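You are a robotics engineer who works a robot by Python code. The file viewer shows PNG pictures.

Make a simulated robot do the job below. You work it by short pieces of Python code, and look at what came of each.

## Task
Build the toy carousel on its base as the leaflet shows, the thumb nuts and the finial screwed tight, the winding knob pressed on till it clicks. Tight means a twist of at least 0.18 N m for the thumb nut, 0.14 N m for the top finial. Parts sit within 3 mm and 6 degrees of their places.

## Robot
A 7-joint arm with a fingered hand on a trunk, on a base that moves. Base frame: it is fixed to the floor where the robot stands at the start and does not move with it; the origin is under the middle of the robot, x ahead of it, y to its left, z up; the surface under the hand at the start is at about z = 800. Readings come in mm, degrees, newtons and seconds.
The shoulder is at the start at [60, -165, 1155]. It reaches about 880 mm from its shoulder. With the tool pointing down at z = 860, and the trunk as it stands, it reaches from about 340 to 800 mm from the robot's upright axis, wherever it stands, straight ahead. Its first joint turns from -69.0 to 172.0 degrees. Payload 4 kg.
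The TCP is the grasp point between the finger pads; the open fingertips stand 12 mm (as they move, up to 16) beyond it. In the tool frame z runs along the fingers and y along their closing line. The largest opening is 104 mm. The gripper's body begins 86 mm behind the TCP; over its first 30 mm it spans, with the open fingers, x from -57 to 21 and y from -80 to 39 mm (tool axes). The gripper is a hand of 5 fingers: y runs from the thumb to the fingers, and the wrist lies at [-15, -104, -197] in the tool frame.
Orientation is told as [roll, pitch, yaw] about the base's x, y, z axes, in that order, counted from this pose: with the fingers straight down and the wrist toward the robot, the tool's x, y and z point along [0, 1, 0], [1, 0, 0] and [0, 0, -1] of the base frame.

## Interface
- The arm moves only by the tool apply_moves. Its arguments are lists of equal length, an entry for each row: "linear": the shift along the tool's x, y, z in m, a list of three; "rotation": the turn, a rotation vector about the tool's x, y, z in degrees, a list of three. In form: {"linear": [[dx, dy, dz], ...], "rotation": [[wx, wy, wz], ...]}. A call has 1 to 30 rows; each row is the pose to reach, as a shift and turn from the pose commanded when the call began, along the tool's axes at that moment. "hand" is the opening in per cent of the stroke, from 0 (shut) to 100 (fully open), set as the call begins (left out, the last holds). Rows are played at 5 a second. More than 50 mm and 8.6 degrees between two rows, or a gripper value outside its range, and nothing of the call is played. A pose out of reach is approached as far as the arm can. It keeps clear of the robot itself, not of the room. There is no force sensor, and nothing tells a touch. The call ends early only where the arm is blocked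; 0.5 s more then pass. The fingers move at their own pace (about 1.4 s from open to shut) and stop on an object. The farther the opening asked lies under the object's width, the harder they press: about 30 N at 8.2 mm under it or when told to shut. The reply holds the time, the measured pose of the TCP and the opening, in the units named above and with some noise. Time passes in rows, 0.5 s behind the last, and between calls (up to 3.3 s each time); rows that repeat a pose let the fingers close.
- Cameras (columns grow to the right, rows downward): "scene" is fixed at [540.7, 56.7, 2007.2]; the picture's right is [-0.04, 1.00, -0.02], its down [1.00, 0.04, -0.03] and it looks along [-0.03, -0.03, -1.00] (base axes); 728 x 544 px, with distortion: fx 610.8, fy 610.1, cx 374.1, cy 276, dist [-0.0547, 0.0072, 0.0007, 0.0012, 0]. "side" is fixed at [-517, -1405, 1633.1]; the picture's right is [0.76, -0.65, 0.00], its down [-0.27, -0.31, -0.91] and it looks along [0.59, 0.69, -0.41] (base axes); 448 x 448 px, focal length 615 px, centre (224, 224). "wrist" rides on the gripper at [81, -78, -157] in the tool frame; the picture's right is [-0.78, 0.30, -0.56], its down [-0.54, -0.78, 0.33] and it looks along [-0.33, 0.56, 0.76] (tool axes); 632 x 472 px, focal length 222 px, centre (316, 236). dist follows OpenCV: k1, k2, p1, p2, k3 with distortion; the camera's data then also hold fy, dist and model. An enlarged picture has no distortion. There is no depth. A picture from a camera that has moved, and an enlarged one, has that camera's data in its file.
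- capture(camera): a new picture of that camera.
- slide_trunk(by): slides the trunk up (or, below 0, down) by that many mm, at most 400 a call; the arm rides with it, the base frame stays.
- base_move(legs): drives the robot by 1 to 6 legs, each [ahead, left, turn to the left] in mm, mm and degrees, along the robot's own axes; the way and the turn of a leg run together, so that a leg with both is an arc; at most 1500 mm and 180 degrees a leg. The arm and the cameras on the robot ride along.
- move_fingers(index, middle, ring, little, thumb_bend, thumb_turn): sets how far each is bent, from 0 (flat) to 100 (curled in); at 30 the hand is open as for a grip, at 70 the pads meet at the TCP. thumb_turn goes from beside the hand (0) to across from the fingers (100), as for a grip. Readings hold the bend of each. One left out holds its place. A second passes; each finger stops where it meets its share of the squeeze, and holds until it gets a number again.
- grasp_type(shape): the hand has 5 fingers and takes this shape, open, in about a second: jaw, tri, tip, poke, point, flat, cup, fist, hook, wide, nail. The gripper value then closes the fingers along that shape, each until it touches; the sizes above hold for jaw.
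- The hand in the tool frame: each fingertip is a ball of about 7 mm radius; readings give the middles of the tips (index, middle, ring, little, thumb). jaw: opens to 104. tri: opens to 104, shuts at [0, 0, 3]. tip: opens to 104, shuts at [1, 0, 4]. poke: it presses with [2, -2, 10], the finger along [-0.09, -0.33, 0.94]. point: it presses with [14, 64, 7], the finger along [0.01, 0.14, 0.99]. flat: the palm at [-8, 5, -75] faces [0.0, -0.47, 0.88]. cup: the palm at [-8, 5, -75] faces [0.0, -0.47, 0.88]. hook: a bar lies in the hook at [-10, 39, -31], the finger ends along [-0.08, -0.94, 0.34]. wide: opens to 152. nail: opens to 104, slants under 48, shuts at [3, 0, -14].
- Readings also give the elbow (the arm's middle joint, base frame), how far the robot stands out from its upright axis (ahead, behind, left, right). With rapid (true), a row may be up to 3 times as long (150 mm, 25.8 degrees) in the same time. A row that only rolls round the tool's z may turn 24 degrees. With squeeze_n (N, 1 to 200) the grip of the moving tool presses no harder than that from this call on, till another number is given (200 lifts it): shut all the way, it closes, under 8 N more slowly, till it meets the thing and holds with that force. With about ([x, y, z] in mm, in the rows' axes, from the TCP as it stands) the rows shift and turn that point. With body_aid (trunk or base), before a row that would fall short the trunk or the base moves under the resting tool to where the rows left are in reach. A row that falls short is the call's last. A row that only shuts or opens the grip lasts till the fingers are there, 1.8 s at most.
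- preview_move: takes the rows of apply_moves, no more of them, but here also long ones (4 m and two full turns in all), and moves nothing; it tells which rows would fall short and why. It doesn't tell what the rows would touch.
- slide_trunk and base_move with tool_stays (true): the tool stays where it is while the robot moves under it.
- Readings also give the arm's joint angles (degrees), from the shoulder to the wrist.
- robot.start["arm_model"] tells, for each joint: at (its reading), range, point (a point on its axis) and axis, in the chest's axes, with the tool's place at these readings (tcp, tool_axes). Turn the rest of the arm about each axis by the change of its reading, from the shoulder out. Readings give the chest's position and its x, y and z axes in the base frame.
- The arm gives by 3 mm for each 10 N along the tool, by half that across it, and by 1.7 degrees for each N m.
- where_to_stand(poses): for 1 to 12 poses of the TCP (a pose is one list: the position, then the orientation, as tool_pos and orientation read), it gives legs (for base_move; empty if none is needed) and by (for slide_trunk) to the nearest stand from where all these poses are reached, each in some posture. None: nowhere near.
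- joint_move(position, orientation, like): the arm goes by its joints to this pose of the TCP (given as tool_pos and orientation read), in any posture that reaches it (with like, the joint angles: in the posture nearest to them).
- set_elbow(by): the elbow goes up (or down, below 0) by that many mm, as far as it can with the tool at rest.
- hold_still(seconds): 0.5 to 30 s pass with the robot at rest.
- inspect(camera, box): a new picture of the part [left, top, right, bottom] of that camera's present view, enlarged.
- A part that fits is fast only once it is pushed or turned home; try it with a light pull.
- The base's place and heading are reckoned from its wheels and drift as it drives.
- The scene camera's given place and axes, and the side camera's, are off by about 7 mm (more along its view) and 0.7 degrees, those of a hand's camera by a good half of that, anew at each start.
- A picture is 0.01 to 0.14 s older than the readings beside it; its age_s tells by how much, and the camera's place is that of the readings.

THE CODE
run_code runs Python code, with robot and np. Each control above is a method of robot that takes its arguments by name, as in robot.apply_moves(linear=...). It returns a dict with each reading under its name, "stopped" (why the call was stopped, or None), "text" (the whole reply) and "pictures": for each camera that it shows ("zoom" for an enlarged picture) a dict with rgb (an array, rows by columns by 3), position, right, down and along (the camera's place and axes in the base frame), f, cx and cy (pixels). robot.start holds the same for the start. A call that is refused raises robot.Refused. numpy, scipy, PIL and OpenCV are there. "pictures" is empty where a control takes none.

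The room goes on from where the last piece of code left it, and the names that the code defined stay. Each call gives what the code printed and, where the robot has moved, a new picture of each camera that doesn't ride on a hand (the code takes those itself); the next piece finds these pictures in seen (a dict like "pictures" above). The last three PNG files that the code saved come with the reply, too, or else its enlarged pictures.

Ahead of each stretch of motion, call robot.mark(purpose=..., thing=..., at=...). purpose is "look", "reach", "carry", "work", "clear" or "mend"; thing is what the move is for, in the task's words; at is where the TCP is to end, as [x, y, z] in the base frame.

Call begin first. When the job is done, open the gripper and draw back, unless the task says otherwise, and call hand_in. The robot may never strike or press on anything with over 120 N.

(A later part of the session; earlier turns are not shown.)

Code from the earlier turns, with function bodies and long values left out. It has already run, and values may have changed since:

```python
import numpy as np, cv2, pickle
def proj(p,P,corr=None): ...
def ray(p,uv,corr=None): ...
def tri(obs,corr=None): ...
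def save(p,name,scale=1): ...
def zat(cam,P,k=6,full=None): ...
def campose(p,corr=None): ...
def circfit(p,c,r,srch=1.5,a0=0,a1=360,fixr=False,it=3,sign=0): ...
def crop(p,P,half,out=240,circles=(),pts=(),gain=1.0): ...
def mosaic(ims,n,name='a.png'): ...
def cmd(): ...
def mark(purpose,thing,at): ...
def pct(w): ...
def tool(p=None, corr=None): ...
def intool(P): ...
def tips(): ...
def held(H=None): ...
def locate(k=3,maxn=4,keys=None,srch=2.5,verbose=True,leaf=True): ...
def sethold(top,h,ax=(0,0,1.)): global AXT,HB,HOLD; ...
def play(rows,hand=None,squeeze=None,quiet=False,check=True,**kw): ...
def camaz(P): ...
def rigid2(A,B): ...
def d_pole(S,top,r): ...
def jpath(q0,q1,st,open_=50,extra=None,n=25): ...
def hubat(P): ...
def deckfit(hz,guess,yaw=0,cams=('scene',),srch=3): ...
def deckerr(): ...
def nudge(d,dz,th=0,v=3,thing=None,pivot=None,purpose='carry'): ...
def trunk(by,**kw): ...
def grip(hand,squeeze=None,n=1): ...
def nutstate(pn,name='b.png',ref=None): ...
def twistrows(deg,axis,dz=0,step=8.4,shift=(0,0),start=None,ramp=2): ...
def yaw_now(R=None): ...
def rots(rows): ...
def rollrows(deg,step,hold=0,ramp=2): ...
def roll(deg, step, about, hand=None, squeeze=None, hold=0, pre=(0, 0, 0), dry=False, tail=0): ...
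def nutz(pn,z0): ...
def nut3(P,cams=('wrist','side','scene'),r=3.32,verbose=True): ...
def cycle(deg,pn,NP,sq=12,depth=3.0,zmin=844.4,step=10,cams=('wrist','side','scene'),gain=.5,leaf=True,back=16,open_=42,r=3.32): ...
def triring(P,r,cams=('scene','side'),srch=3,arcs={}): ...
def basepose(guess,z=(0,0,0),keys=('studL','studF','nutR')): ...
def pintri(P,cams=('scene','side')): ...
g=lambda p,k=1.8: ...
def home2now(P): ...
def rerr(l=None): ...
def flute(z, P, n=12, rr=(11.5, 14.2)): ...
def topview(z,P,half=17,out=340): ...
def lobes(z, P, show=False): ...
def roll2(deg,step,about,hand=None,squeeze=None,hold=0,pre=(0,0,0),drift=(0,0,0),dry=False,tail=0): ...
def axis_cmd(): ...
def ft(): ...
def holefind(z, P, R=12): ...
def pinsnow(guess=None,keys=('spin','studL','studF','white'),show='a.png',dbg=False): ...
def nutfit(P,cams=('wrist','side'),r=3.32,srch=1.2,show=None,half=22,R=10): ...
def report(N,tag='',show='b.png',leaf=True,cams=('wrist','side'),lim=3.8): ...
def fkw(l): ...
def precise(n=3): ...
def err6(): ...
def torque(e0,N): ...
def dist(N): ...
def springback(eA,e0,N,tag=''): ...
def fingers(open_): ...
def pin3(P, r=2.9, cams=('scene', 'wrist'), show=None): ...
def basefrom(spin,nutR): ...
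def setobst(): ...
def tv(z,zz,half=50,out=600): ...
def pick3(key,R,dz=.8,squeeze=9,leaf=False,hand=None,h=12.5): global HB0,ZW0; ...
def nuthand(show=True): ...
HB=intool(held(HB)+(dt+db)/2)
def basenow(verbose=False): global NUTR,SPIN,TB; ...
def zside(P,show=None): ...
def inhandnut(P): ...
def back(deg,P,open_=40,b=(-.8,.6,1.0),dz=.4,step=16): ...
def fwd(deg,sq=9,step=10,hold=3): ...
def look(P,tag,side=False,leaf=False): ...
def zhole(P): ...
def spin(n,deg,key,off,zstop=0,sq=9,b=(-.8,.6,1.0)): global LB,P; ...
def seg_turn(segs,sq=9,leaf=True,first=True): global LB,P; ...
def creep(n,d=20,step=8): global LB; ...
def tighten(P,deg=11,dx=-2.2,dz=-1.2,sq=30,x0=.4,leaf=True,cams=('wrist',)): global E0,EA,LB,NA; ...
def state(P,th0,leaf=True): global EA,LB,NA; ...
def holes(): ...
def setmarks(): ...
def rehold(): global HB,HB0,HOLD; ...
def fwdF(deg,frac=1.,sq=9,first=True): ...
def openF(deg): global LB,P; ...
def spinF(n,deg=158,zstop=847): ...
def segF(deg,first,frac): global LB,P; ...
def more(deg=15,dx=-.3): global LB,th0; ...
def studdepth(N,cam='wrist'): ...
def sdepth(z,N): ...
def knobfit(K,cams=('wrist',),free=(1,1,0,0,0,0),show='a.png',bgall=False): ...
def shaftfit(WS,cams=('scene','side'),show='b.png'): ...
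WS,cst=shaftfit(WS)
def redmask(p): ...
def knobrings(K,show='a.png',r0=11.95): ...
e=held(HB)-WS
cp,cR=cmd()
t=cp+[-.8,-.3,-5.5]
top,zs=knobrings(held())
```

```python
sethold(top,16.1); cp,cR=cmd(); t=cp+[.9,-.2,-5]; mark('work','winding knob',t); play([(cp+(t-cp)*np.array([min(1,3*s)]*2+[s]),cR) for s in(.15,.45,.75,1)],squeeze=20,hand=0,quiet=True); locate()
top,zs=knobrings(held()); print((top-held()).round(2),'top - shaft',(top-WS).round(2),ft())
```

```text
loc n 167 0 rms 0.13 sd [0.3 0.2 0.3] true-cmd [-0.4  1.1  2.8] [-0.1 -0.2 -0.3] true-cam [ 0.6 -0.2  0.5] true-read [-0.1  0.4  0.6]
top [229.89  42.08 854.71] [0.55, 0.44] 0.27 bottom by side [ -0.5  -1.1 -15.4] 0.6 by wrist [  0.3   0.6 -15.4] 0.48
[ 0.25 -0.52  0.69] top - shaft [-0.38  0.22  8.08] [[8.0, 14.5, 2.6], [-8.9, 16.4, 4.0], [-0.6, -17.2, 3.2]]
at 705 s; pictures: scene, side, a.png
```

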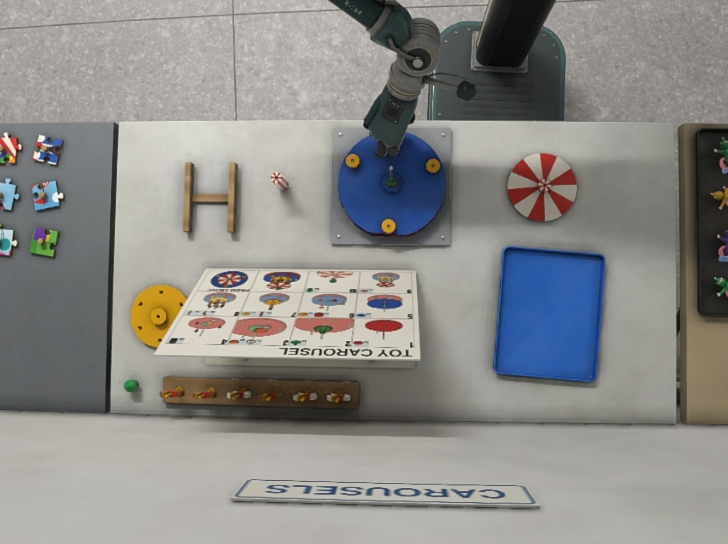

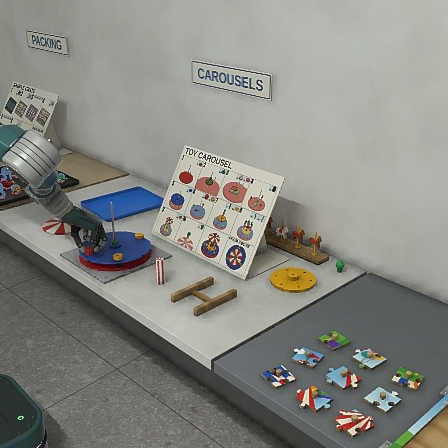

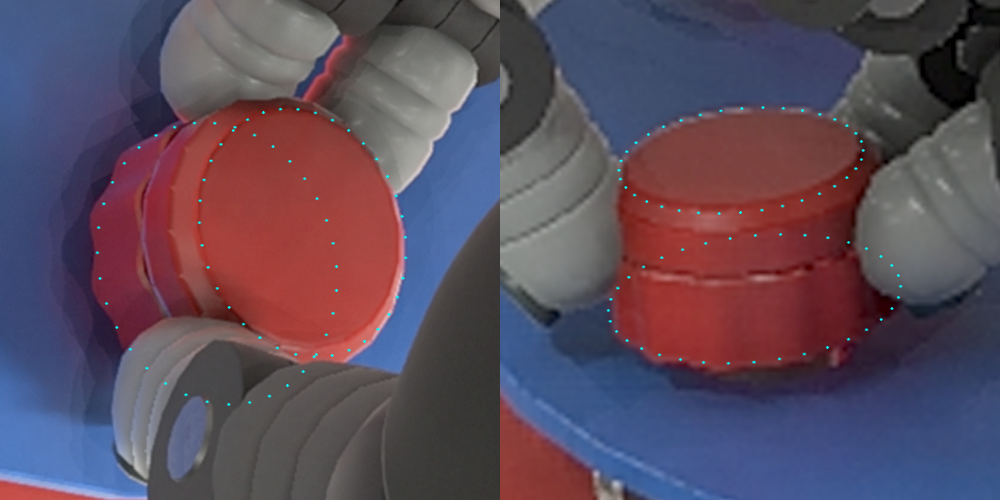

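```python
cp,cR=cmd(); t=cp+[0,0,-7]; mark('work','winding knob',t); play([(cp+(t-cp)*s,cR) for s in(.2,.45,.7,.9,1)],quiet=True); locate()
top,zs=knobrings(top-[0,0,.7]); print(intool(top).round(1),'top - shaft',(top-WS).round(2),ft())
```

```text
loc n 168 0 rms 0.12 sd [0.3 0.2 0.3] true-cmd [0.  1.5 7.5] [-0.1 -0.4 -0.3] true-cam [-0.  -0.4  0.4] true-read [-2.3 -0.4 -0.5]
top [229.88  42.24 854.39] [0.54, 0.45] 0.06 bottom by side [ -0.2  -0.6 -15.4] 0.52 by wrist [  0.6   0.4 -15.4] 0.49
[-2.8  0.4 -5.6] top - shaft [-0.39  0.38  7.76] [[8.0, 14.5, 2.6], [-8.3, 17.0, 3.6], [-0.6, -17.2, 3.2]]
at 706 s; pictures: scene, side, a.png
```

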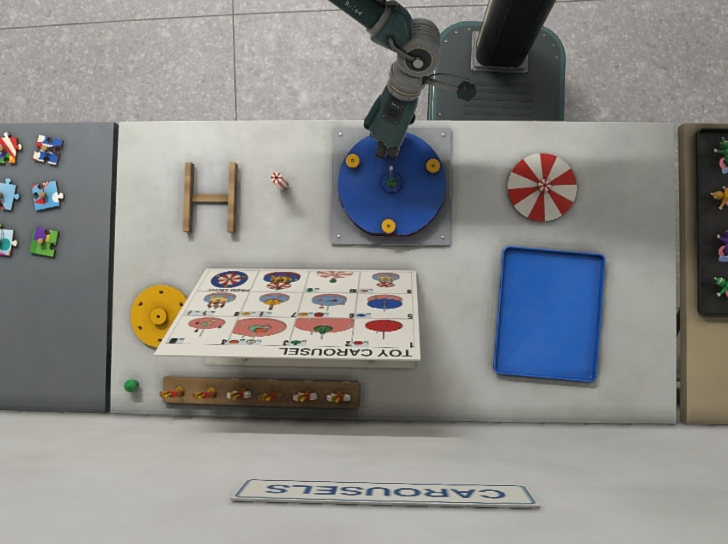

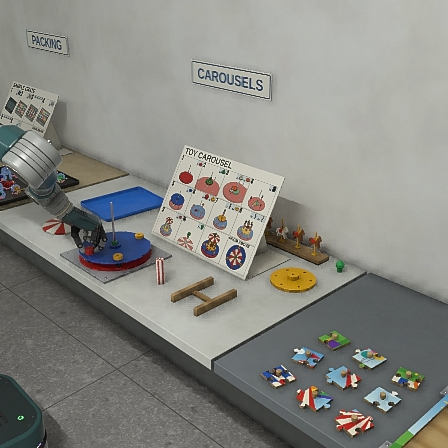

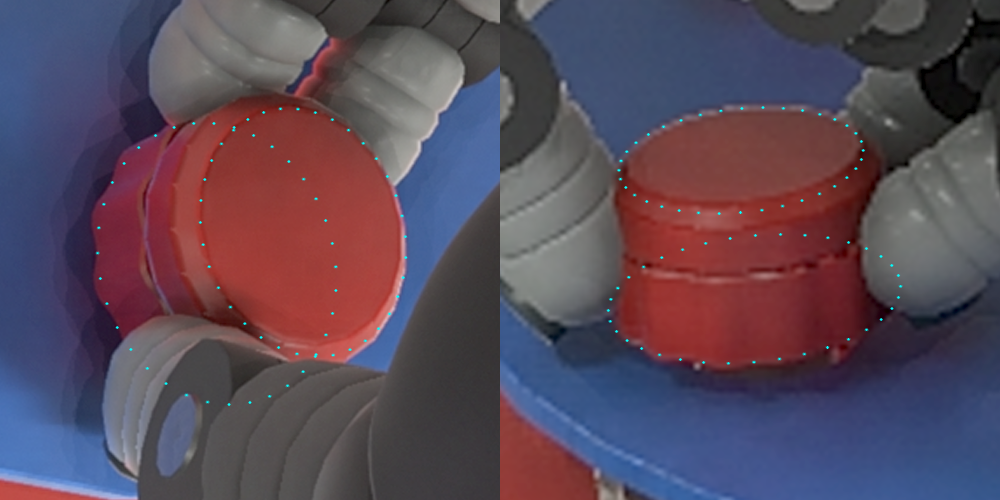

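```python
cp,cR=cmd(); t=cp+[0,0,-4.5]; mark('work','winding knob',t); play([(cp+(t-cp)*s,cR) for s in(0,.3,.7,1)],squeeze=30,hand=0,quiet=True); locate()
top,zs=knobrings(top-[0,0,.3]); print(intool(top).round(1),'top - shaft',(top-WS).round(2),ft(),tips()[[0,1,4],2].round(1))
```

```text
loc n 165 0 rms 0.17 sd [0.3 0.2 0.3] true-cmd [ 0.1  1.3 10.2] [-0.2 -0.5 -0.3] true-cam [ 0.7 -1.7  0.9] true-read [-0.6 -1.   0.6]
top [230.28  41.98 854.21] [0.66, 0.41] 0.15 bottom by side [ -0.2  -0.5 -15.4] 0.56 by wrist [  0.3   0.5 -15.4] 0.44
[-2.7  0.7 -7.2] top - shaft [0.01 0.12 7.58] [[9.3, 13.8, 3.1], [-7.8, 16.9, 2.5], [-0.1, -16.6, 2.4]] [844.1 844.7 844.5]
at 707 s; pictures: scene, side, a.png
```

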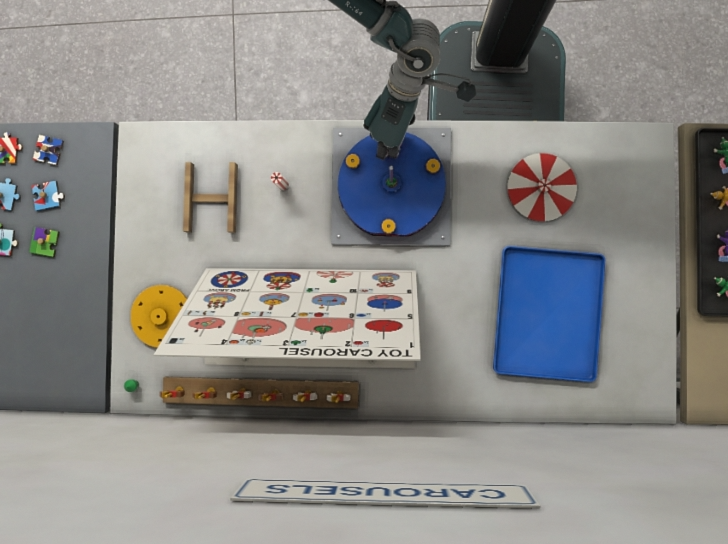

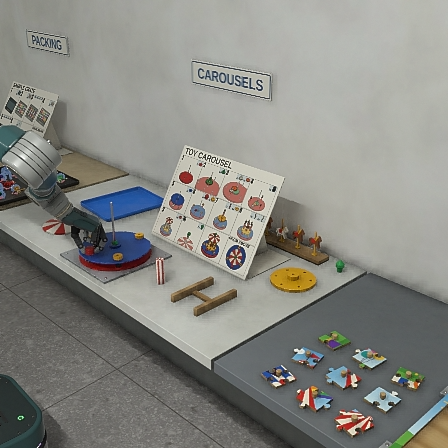

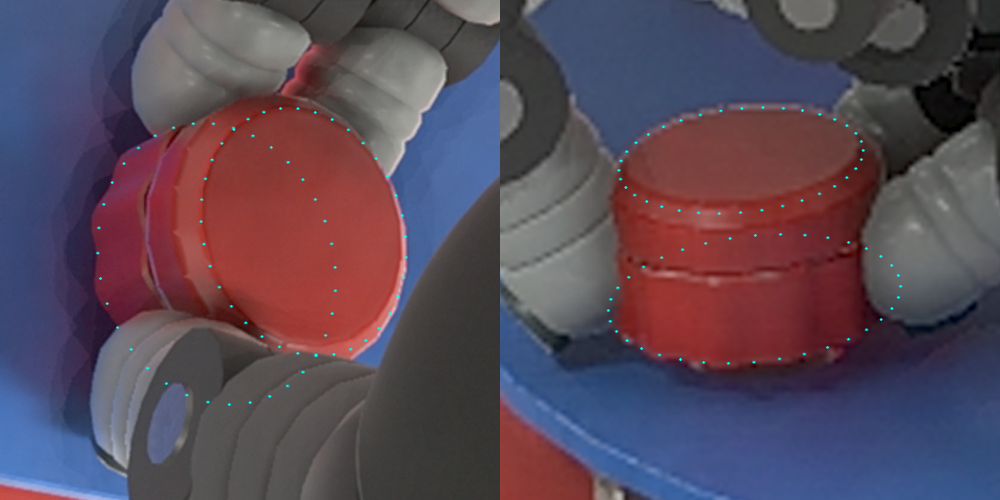

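```python
zs_before=zat('side',WS-[0,0,14],6)
cp,cR=cmd(); t=cp+[0,0,12.2]; mark('work','winding knob',t); play([(cp+(t-cp)*s,cR) for s in(.25,.55,.75,.9,1)],squeeze=14,hand=0,quiet=True); locate()
top,zs=knobrings(np.r_[top[:2],tool()[0][2]+5.5]); print(intool(top).round(1),'top - shaft',(top-WS).round(2),ft())
zs_after=zat('side',WS-[0,0,14],6); mosaic([crop(z,WS-[0,0,12],32,640,gain=1.8) for z in(zs_before,zs_after)],2,'b.png')
```

```text
loc n 228 0 rms 0.13 sd [0.2 0.2 0.3] true-cmd [-0.5  0.7  2. ] [-0.1 -0.  -0.3] true-cam [-0.  -1.2  0.9] true-read [-0.3 -0.7  0.1]
top [229.82  41.82 857.48] [0.64, 0.43] 0.09 bottom by side [ -0.6  -2.  -15.4] 0.54 by wrist [  0.6   0.4 -15.4] 0.5
[-2.3  0.6 -6.4] top - shaft [-0.45 -0.05 10.86] [[9.1, 15.0, 2.9], [-8.5, 18.0, 4.7], [-0.1, -16.6, 2.4]]
at 708 s; pictures: scene, side, a.png, b.png
```

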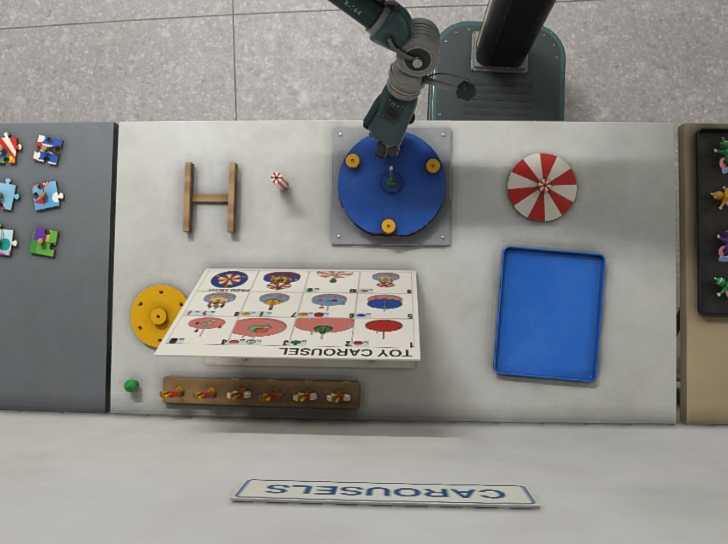

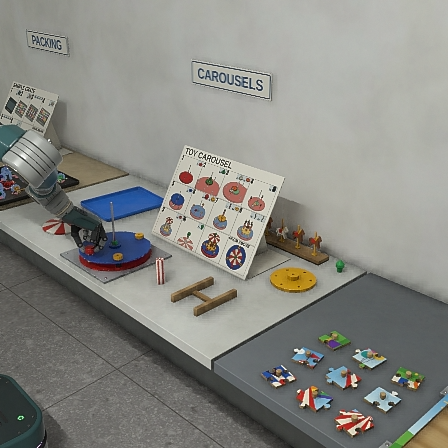

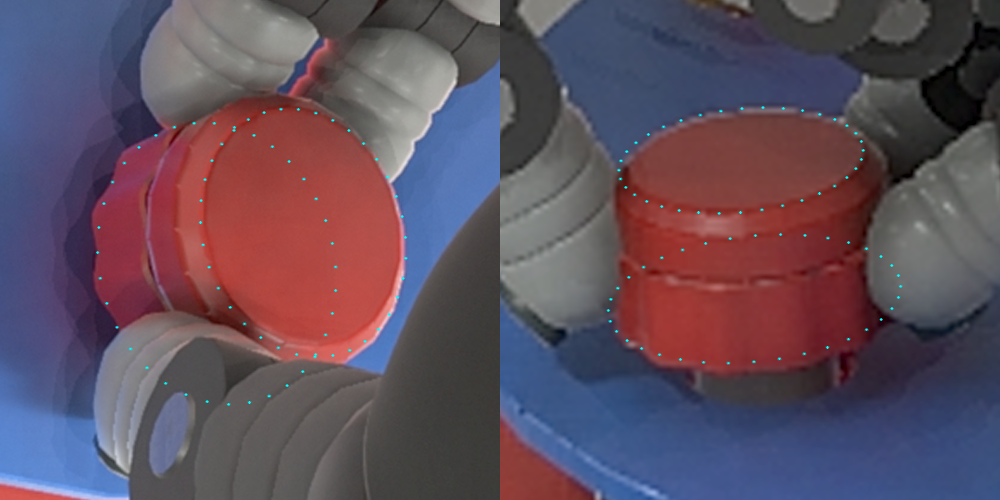

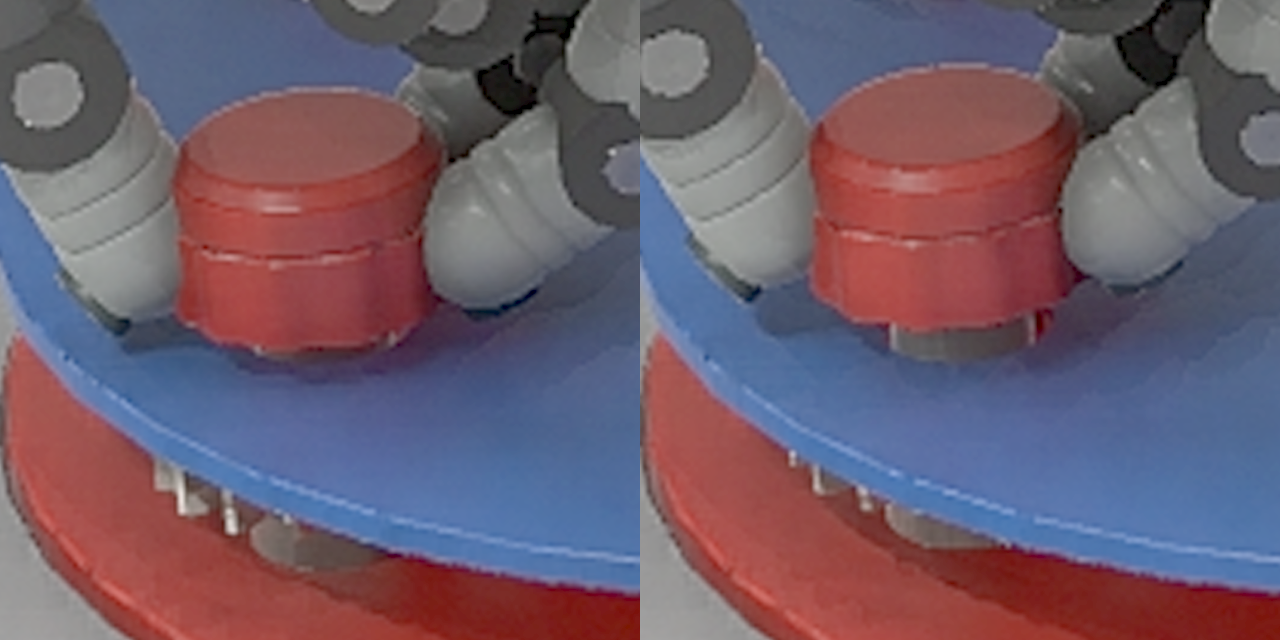

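```python
cp,cR=cmd(); t=cp+[0.3,0,-4.6]; mark('work','winding knob',t); play([(cp+(t-cp)*s,cR) for s in(.4,.8,1)],quiet=True)
cp=cmd()[0]; up=np.array([cp[0]-1.6,cp[1]-2.2,870.]); 
play([(cp,cR),(cp,cR),(cp+[0,0,8],cR),(up-[0,0,3],cR),(up,cR)],hand=pct(36),quiet=True); locate()
KT,zs=knobrings(np.array([230.1,42,854.5])); print('knob in tool',intool(KT).round(1))
save(crop(zs[1],WS-[0,0,12],32,640,gain=1.8),'b.png')
```

```text
loc n 187 0 rms 0.44 sd [0.3 0.2 0.3] true-cmd [-1.7  1.4  1.6] [-0.1  0.  -0.3] true-cam [-0.6 -0.6 -0. ] true-read [-0.6 -0.5  0.6]
top [230.29  41.71 854.93] [0.57, 0.49] 0.28 bottom by side [ -1.   -1.8 -15.4] 0.54 by wrist [  0.    0.4 -15.4] 0.47
knob in tool [ 0.2  2.8 16.7]
at 711 s; pictures: scene, side, a.png, b.png
```

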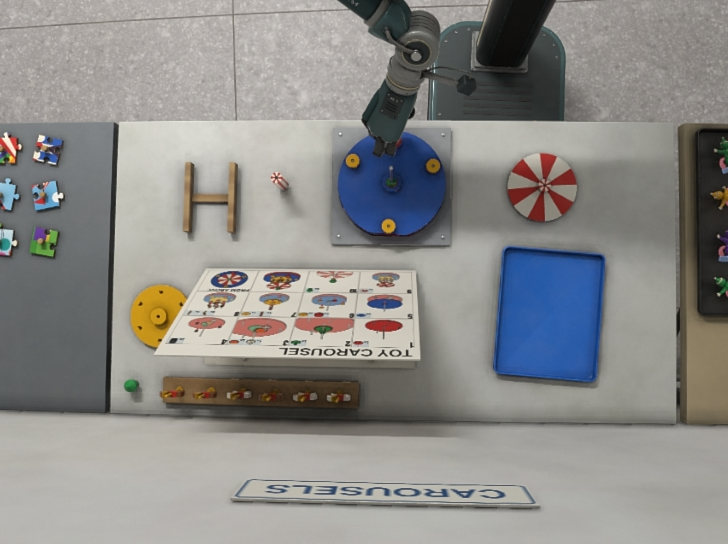

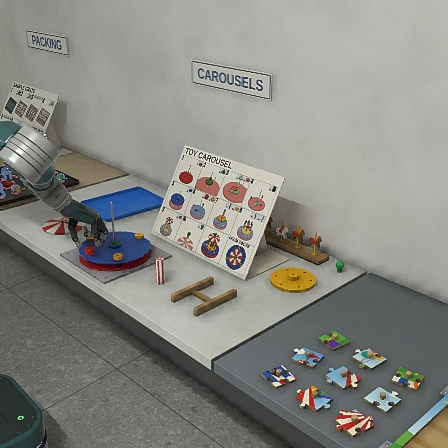

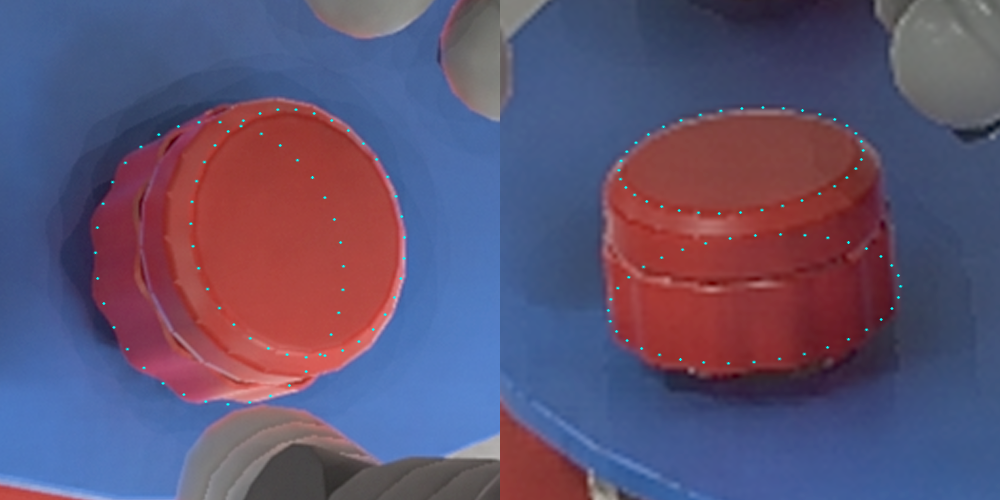

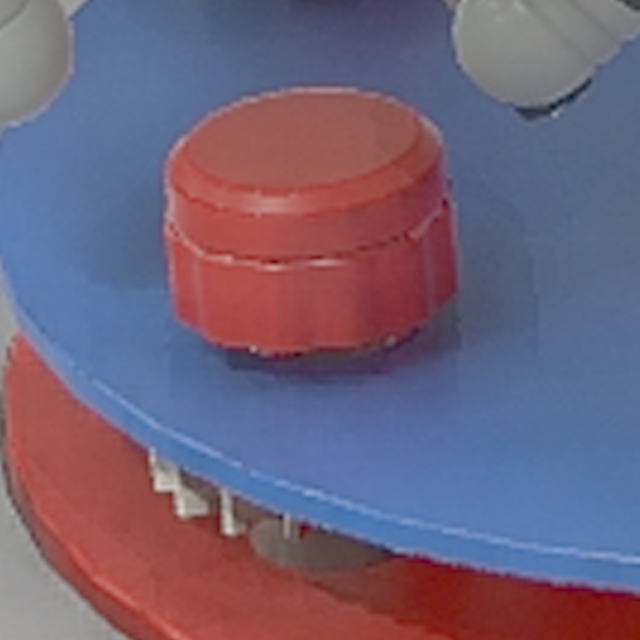

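```python
import inspect as _i
open('A.txt','w').write(''.join('##### %s\n%s\n'%(f,open(f).read()) for f in ['lib.py','lib2.py','lib3.py','lib4.py']))
open('B.txt','w').write(''.join('##### %s\n%s\n'%(f,open(f).read()) for f in ['lib%d.py'%i for i in (9,10,11,12,13,20,21,22,23)]))
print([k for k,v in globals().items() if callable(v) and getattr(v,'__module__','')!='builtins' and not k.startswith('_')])
```

```text
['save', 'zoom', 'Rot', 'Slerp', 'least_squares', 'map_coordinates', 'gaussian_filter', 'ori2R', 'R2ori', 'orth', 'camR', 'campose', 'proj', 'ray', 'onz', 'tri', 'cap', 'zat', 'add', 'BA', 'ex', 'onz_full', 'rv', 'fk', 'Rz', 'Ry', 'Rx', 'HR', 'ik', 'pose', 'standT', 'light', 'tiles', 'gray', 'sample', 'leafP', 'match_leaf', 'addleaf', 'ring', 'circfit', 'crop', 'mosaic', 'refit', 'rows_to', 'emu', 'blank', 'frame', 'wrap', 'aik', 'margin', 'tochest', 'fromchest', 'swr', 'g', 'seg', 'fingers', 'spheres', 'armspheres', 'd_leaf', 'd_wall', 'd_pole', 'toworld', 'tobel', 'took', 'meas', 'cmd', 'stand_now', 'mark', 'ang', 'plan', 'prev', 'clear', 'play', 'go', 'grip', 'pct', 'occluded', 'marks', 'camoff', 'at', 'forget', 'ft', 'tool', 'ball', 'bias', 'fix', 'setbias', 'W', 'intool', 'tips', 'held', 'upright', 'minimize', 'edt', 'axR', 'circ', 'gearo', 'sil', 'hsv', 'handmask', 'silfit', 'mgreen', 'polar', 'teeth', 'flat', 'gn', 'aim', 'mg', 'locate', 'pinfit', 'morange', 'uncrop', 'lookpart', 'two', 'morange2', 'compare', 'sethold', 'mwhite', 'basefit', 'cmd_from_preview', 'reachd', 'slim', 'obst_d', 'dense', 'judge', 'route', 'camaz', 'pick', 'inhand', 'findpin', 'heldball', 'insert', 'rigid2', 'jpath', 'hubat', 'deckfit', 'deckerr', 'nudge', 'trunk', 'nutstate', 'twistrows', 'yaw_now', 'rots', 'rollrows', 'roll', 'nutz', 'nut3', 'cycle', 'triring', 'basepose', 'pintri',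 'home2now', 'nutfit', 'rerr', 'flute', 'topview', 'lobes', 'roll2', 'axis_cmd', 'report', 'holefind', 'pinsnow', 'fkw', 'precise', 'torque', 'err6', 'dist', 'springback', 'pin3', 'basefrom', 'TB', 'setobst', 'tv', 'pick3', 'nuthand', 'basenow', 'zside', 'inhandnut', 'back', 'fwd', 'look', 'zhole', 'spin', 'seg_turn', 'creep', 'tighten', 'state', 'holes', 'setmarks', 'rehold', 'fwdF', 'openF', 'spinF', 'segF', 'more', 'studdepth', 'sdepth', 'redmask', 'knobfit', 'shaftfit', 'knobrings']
at 711 s; pictures: none, as the robot has not moved
```

View /workdir/runs/start0/A.txt

```text
     1	##### lib.py
     2	
     3	import numpy as np, cv2, pickle
     4	from PIL import Image, ImageDraw
     5	from scipy.spatial.transform import Rotation as Rot, Slerp
     6	from scipy.optimize import least_squares
     7	from scipy.ndimage import map_coordinates, gaussian_filter
     8	R0=np.array([[0,1,0],[1,0,0],[0,0,-1.]]).T
     9	def ori2R(o): return Rot.from_euler('xyz',o,degrees=True).as_matrix()@R0
    10	def R2ori(R): return Rot.from_matrix(R@R0.T).as_euler('xyz',degrees=True)
    11	def orth(M):
    12	    u,s,vt=np.linalg.svd(M); return u@vt
    13	def camR(p): return orth(np.array([p['right'],p['down'],p['along']],float).T)
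    14	CORR={'scene':np.zeros(6),'side':np.zeros(6),'wrist':np.zeros(6)}
    15	def campose(p,corr=None):
    16	    c=(corr or CORR)[p['cam']]; R=camR(p)
    17	    return np.array(p['position'],float)+R@c[:3], R@Rot.from_rotvec(np.radians(c[3:])).as_matrix()
    18	def proj(p,P,corr=None):
    19	    t,R=campose(p,corr); q=(np.asarray(P,float)-t)@R
    20	    x=q[...,0]/q[...,2]; y=q[...,1]/q[...,2]
    21	    if p.get('dist') is not None:
    22	        k1,k2,p1,p2,k3=p['dist']; r2=x*x+y*y; d=1+k1*r2+k2*r2*r2
    23	        x,y=x*d+2*p1*x*y+p2*(r2+2*x*x), y*d+p1*(r2+2*y*y)+2*p2*x*y
    24	    return np.stack([p['cx']+p['f']*x,p['cy']+p.get('fy',p['f'])*y],-1)
    25	def ray(p,uv,corr=None):
    26	    t,R=campose(p,corr); uv=np.asarray(uv,float)
    27	    d=np.stack([(uv[...,0]-p['cx'])/p['f'],(uv[...,1]-p['cy'])/p.get('fy',p['f']),np.ones(uv.shape[:-1])],-1)@R.T
    28	    return t,d/np.linalg.norm(d,axis=-1,keepdims=True)
    29	def onz(p,uv,z,corr=None):
    30	    t,d=ray(p,uv,corr); return t+d*((z-t[2])/d[...,2])[...,None]
    31	def tri(obs,corr=None):
    32	    A=np.zeros((3,3));b=np.zeros(3)
    33	    for p,uv in obs:
    34	        t,d=ray(p,uv,corr); M=np.eye(3)-np.outer(d,d); A+=M;b+=M@t
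    35	    return np.linalg.solve(A,b)
    36	def save(p,name,scale=1):
    37	    im=Image.fromarray(p['rgb'] if isinstance(p,dict) else p)
    38	    if scale!=1: im=im.resize((int(im.width*scale),int(im.height*scale)),Image.LANCZOS)
    39	    im.save(name)
    40	def zoom(cam,box,name=None,scale=1):
    41	    z=robot.inspect(camera=cam,box=[int(round(b)) for b in box])['pictures']['zoom']; z['cam']=cam
    42	    if name: save(z,name,scale)
    43	    return z
    44	def cap(cam):
    45	    z=robot.capture(camera=cam)['pictures'][cam]; z['cam']=cam; return z
    46	SIZE={'scene':(728,544),'side':(448,448),'wrist':(632,472)}
    47	def zat(cam,P,k=6,full=None):
    48	    full=full or cap(cam); u,v=proj(full,P); W,H=SIZE[cam]; w,h=W/k,H/k
    49	    l=min(max(u-w/2,0),W-w); t=min(max(v-h/2,0),H-h)
    50	    return zoom(cam,[l,t,l+w,t+h])
    51	
    52	##### lib2.py
    53	
    54	AM=robot.start['arm_model']
    55	AT=np.array(AM['at']); AP=np.array(AM['point']); AX=np.array(AM['axis']); AX=AX/np.linalg.norm(AX,axis=1,keepdims=True)
    56	RNG=np.array(AM['range']); TCP0=np.array(AM['tcp']); TR0=orth(np.array(AM['tool_axes']).T)
    57	def rv(a,deg):
    58	    t=np.radians(deg); K=np.array([[0,-a[2],a[1]],[a[2],0,-a[0]],[-a[1],a[0],0]]); return np.eye(3)+np.sin(t)*K+(1-np.cos(t))*K@K
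    59	def fk(q):
    60	    R=np.eye(3); t=np.zeros(3); pts=[]; axs=[]
    61	    for i in range(7):
    62	        pts.append(R@AP[i]+t); axs.append(R@AX[i])
    63	        Ri=rv(AX[i],q[i]-AT[i]); t=t+R@(AP[i]-Ri@AP[i]); R=R@Ri
    64	    return R@TCP0+t,R@TR0,np.array(pts),np.array(axs)
    65	def Rz(d): return rv([0,0,1],d)
    66	def Ry(d): return rv([0,1,0],d)
    67	def Rx(d): return rv([1,0,0],d)
    68	def HR(yaw,tilt=0,phi=0):
    69	    # tilt>0: tool x points up (hand leans to little-finger side); phi>0: wrist goes over the TCP
    70	    return Rz(yaw)@R0@Ry(tilt)@Rx(phi)
    71	def ik(p,R,q0,w=0.02,iters=60):
    72	    q=np.array(q0,float)
    73	    for it in range(iters):
    74	        t,Rq,pts,axs=fk(q); e=np.r_[p-t,200*Rot.from_matrix(R@Rq.T).as_rotvec()]
    75	        if np.linalg.norm(e)<0.2: break
    76	        J=np.vstack([np.cross(axs,t-pts).T,200*axs.T])
    77	        dq=np.degrees(J.T@np.linalg.solve(J@J.T+100*np.eye(6),e)); m=np.abs(dq).max()
    78	        if m>15: dq*=15/m
    79	        q=np.clip(q+dq,RNG[:,0],RNG[:,1])
    80	    return q,np.linalg.norm(e)
    81	
    82	##### lib3.py
    83	
    84	STANDS={0:np.zeros(6)}; CUR={'stand':0,'view':0}; VIEWN={}
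    85	def standT(s): return Rot.from_rotvec(np.radians(s[3:])).as_matrix(), s[:3]
    86	def campose(p,corr=None):
    87	    corr=corr or CORR; c=corr[p['cam']]
    88	    if '_R' not in p: p['_R']=camR(p)
    89	    R=p['_R']; t=np.array(p['position'],float)+R@c[:3]; R=R@Rot.from_rotvec(np.radians(c[3:])).as_matrix()
    90	    if p['cam']=='wrist':
    91	        s=corr.get(('stand',p.get('stand',0)))
    92	        if s is not None:
    93	            Rs,ts=standT(s); t=Rs@(t-PIV)+PIV+ts; R=Rs@R
    94	        v=corr.get(('view',p.get('view',0)))
    95	        if v is not None:
    96	            t=t+v[:3]; R=Rot.from_rotvec(np.radians(v[3:])).as_matrix()@R
    97	    return t,R
    98	PIV=np.array([400.,0,850])
    99	def zoom(cam,box,name=None,scale=1):
   100	    z=robot.inspect(camera=cam,box=[int(round(b)) for b in box])['pictures']['zoom']; z['cam']=cam; z.update(CUR)
   101	    if name: save(z,name,scale)
   102	    return z
   103	def cap(cam):
   104	    z=robot.capture(camera=cam)['pictures'][cam]; z['cam']=cam; z.update(CUR); return z
   105	def light(p): return {k:v for k,v in p.items() if k!='rgb'}
   106	def tiles(cam,pts,k,maxn=12):
   107	    f=cap(cam); t,R=campose(f); pts=np.asarray(pts); pts=pts[((pts-t)@R)[:,2]>30]
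   108	    uv=proj(f,pts); W,H=SIZE[cam]; uv=uv[(uv[:,0]>2)&(uv[:,0]<W-2)&(uv[:,1]>2)&(uv[:,1]<H-2)]
   109	    out=[]; w,h=W/k,H/k
   110	    while len(uv) and len(out)<maxn:
   111	        best=None
   112	        for c in uv[::max(1,len(uv)//60)]:
   113	            l=min(max(c[0]-w/2,0),W-w); tt=min(max(c[1]-h/2,0),H-h)
   114	            m=(uv[:,0]>l+w*.06)&(uv[:,0]<l+w*.94)&(uv[:,1]>tt+h*.06)&(uv[:,1]<tt+h*.94)
   115	            if best is None or m.sum()>best[0].sum(): best=(m,l,tt)
   116	        m,l,tt=best
   117	        if m.sum()<3: break
   118	        out.append(zoom(cam,[l,tt,l+w,tt+h])); uv=uv[~m]
   119	    return out
   120	def gray(p):
   121	    if '_g' not in p: p['_g']=cv2.cvtColor(p['rgb'],cv2.COLOR_RGB2GRAY).astype(np.float32)
   122	    return p['_g']
   123	def light(p): return {k:v for k,v in p.items() if k not in('rgb','_g')}
   124	def sample(p,P,rgb=False):
   125	    uv=proj(p,P).astype(np.float32)-PIXOFF
   126	    return cv2.remap(p['rgb'] if rgb else gray(p),uv[...,0],uv[...,1],cv2.INTER_LINEAR,borderValue=0 if rgb else np.nan)
   127	PIXOFF=0.5
   128	def leafP(u,v): return LO+np.asarray(u)[...,None]*LU+np.asarray(v)[...,None]*LV
   129	def match_leaf(p,search=6,thr=.8,half=9,st=0.4):
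   130	    out=[]; t,R=campose(p); n=int(half/st); s=int(search/st); g=np.arange(-n-s,n+s+1)*st; H,W=p['rgb'].shape[:2]
   131	    for i,(u,v) in enumerate(LPTS):
   132	        P=leafP(u,v)
   133	        if ((P-t)@R)[2]<30: continue
   134	        c=proj(p,P)
   135	        if not(8<c[0]<W-8 and 8<c[1]<H-8): continue
   136	        U,V=np.meshgrid(u+g,v+g); im=sample(p,leafP(U,V)); bad=np.isnan(im)
   137	        if bad[s:-s,s:-s].any(): continue
   138	        im[bad]=np.nanmean(im)
   139	        iu,iv=int(round(u/st)),int(round(v/st)); T=TEX[iv-n:iv+n+1,iu-n:iu+n+1]
   140	        m=cv2.matchTemplate(cv2.GaussianBlur(im,(0,0),1.2),T,cv2.TM_CCOEFF_NORMED); j,k=np.unravel_index(m.argmax(),m.shape)
   141	        if m[j,k]<thr or j in(0,2*s) or k in(0,2*s): continue
   142	        w=m[j-1:j+2,k-1:k+2]; gr=np.array([w[1,2]-w[1,0],w[2,1]-w[0,1]])/2
   143	        Hh=np.array([[w[1,2]+w[1,0]-2*w[1,1],(w[2,2]+w[0,0]-w[0,2]-w[2,0])/4],[0,w[2,1]+w[0,1]-2*w[1,1]]]); Hh[1,0]=Hh[0,1]
   144	        d=-np.linalg.solve(Hh,gr)
   145	        if np.abs(d).max()>1: continue
   146	        out.append((i,proj(p,leafP(u+(k-s+d[0])*st,v+(j-s+d[1])*st))))
   147	    return out
   148	
   149	##### lib4.py
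   150	
   151	LF=np.r_[LO,LU,LV,0,0]
   152	def leafP(u,v,L=None):
   153	    L=LF if L is None else L; u=np.asarray(u,float); v=np.asarray(v,float); w=1+(L[9]*u+L[10]*v)*1e-5
   154	    return L[:3]+(u/w)[...,None]*L[3:6]+(v/w)[...,None]*L[6:9]
   155	LOBS=[]
   156	def addleaf(cam,k,search=6,maxn=8):
   157	    n=0
   158	    for p in tiles(cam,leafP(LPTS[:,0],LPTS[:,1]),k,maxn):
   159	        m=match_leaf(p,search)
   160	        if len(m)>=3: LOBS.append((light(p),np.array([i for i,_ in m]),np.array([uv for _,uv in m]))); n+=len(m)
   161	    return n
   162	def ring(c,r,n=72,a0=0,a1=360):
   163	    a=np.radians(np.linspace(a0,a1,n,endpoint=False)); return np.asarray(c,float)+r*np.stack([np.cos(a),np.sin(a),0*a],1)
   164	def circfit(p,c,r,srch=1.5,a0=0,a1=360,fixr=False,it=3,sign=0):
   165	    c=np.array(c,float); im=p['rgb'].astype(np.float32); im=cv2.GaussianBlur(im,(0,0),0.7)
   166	    a=np.radians(np.linspace(a0,a1,90,endpoint=False)); D=np.stack([np.cos(a),np.sin(a),0*a],1)
   167	    for k in range(it):
   168	        s=np.linspace(-srch,srch,41); P=c+(r+s)[None,:,None]*D[:,None,:]; uv=(proj(p,P)-PIXOFF).astype(np.float32)
   169	        v=cv2.remap(im,uv[...,0],uv[...,1],cv2.INTER_CUBIC); dv=np.gradient(v,axis=1); g=np.linalg.norm(dv,axis=2)
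   170	        if sign: g=g*(np.sign(dv.sum(2))==sign)
   171	        j=g.argmax(1); w=np.clip(g-0.6*g.max(1,keepdims=True),0,None)*(np.abs(np.arange(41)[None]-j[:,None])<8)+1e-9
   172	        e=(w*s).sum(1)/w.sum(1); E=c+(r+e)[:,None]*D; gm=g.max(1); wt=np.clip(gm/(np.median(gm)+1e-6),0,1)*((j>0)&(j<40))
   173	        f=least_squares(lambda x: wt*(np.linalg.norm(E[:,:2]-x[:2],axis=1)-(r if fixr else x[2])),[c[0],c[1],r],loss='cauchy',f_scale=.15)
   174	        c[:2]=f.x[:2]; r=r if fixr else f.x[2]; srch=max(srch*.6,.7)
   175	    return c,r,float(np.mean(np.abs(f.fun[wt>.3])<.2)) if (wt>.3).any() else 0.
   176	def crop(p,P,half,out=240,circles=(),pts=(),gain=1.0):
   177	    t,R=campose(p); s=p['f']/((np.asarray(P,float)-t)@R)[2]; c=proj(p,P); k=out/(2*half*s)
   178	    M=np.array([[k,0,out/2-.5-k*(c[0]-.5)],[0,k,out/2-.5-k*(c[1]-.5)]]); im=cv2.warpAffine(p['rgb'],M,(out,out),flags=cv2.INTER_CUBIC)
   179	    if gain!=1: im=(255*(im/255.)**(1/gain)).astype(np.uint8)
   180	    f=lambda Q:((proj(p,Q)-c)*k+out/2)
   181	    for cc,r in circles:
   182	        for q in f(ring(cc,r,36)): cv2.circle(im,(int((q[0]-.5)*16),int((q[1]-.5)*16)),12,(0,255,255),-1,cv2.LINE_AA,4)
   183	    for Q in pts:
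   184	        q=f(np.asarray(Q,float)); cv2.drawMarker(im,(int(q[0]),int(q[1])),(255,0,255),cv2.MARKER_CROSS,9,1)
   185	    return im
   186	def mosaic(ims,n,name='a.png'):
   187	    h=max(i.shape[0] for i in ims); w=max(i.shape[1] for i in ims); M=np.zeros((h*((len(ims)+n-1)//n),w*n,3),np.uint8)
   188	    for i,im in enumerate(ims): M[h*(i//n):h*(i//n)+im.shape[0],w*(i%n):w*(i%n)+im.shape[1]]=im
   189	    save(M,name)
   190	def BA(verbose=True,extra=None):
   191	    global LF
   192	    from scipy.sparse import lil_matrix
   193	    cnt={}
   194	    for o in OBS: cnt[o[0]]=cnt.get(o[0],0)+1
   195	    names=sorted(k for k in cnt if cnt[k]>1)
   196	    for k in names:
   197	        if k not in PT: PT[k]=tri([(o[1],o[2]) for o in OBS if o[0]==k])
   198	    pics=[o[1] for o in OBS if o[0] in names]+[l[0] for l in LOBS]; wp=[p for p in pics if p['cam']=='wrist']
   199	    keys=['scene','side','wrist']+[('stand',s) for s in sorted({p.get('stand',0) for p in wp}) if s]+[('view',s) for s in sorted({p.get('view',0) for p in wp})]
   200	    sig={'scene':[6,6,10,.6,.6,.6],'side':[6,6,10,.6,.6,.6],'wrist':[3,3,4,.4,.4,.4],'stand':[30,30,.5,.05,.05,3],'view':VSIG}
   201	    off={k:6*i for i,k in enumerate(keys)}; n0=6*len(keys); n1=n0+11; pi={k:n1+3*i for i,k in enumerate(names)}
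   202	    def un(x): return {k:x[off[k]:off[k]+6] for k in keys},x[n0:n1],{k:x[pi[k]:pi[k]+3] for k in names}
   203	    def cols(p):
   204	        ks=[p['cam']]+([('stand',p.get('stand',0)),('view',p.get('view',0))] if p['cam']=='wrist' else [])
   205	        return [off[k]+j for k in ks if k in off for j in range(6)]
   206	    blocks=[]
   207	    for o in OBS:
   208	        if o[0] in names: blocks.append((lambda c,L,P,o=o:(proj(o[1],P[o[0]],c)-o[2])/(o[3] if len(o)>3 else 1.2),cols(o[1])+[pi[o[0]]+j for j in range(3)]))
   209	    for p,i,uv in LOBS: blocks.append((lambda c,L,P,p=p,i=i,uv=uv:((proj(p,leafP(LPTS[i,0],LPTS[i,1],L),c)-uv)/1.0).ravel(),cols(p)+list(range(n0,n1))))
   210	    for k in keys: blocks.append((lambda c,L,P,k=k:c[k]/sig[k if isinstance(k,str) else k[0]],[off[k]+j for j in range(6)]))
   211	    blocks.append((lambda c,L,P:np.r_[L[9:]/3,L[5]/.0003],list(range(n0,n1))))
   212	    blocks.append((lambda c,L,P:np.array(ex(P)),list(range(n1,n1+3*len(names)))))
   213	    x=np.concatenate([CORR.get(k,np.zeros(6)) for k in keys]+[LF]+[PT[k] for k in names])
   214	    for it in range(6):
   215	        H=np.zeros((len(x),len(x))); g=np.zeros(len(x)); u0=un(x); rs=[]
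   216	        for fn,cl in blocks:
   217	            r=fn(*u0); J=np.zeros((len(r),len(cl)))
   218	            for a,j in enumerate(cl):
   219	                x[j]+=1e-5; J[:,a]=(fn(*u0)-r)/1e-5; x[j]-=1e-5
   220	            w=1/np.sqrt(1+(r/1.5)**2); H[np.ix_(cl,cl)]+=J.T@(w[:,None]*J); g[cl]+=J.T@(w*r); rs.append(r)
   221	        dx=np.linalg.solve(H+1e-9*np.eye(len(x)),-g); x+=dx
   222	        if np.abs(dx).max()<.02: break
   223	    c,L,P=un(x); CORR.update({k:v.copy() for k,v in c.items()}); LF=L.copy(); PT.update({k:v.copy() for k,v in P.items()})
   224	    if verbose:
   225	        print('rms',np.sqrt(np.mean(np.concatenate(rs)**2)).round(2),'it',it)
   226	        for k in keys:
   227	            if isinstance(k,str) or k[0]=='stand' or verbose>1: print(k,CORR[k])
   228	VSIG=[.4,.4,.4,.08,.08,.08]
   229	
   230	
```

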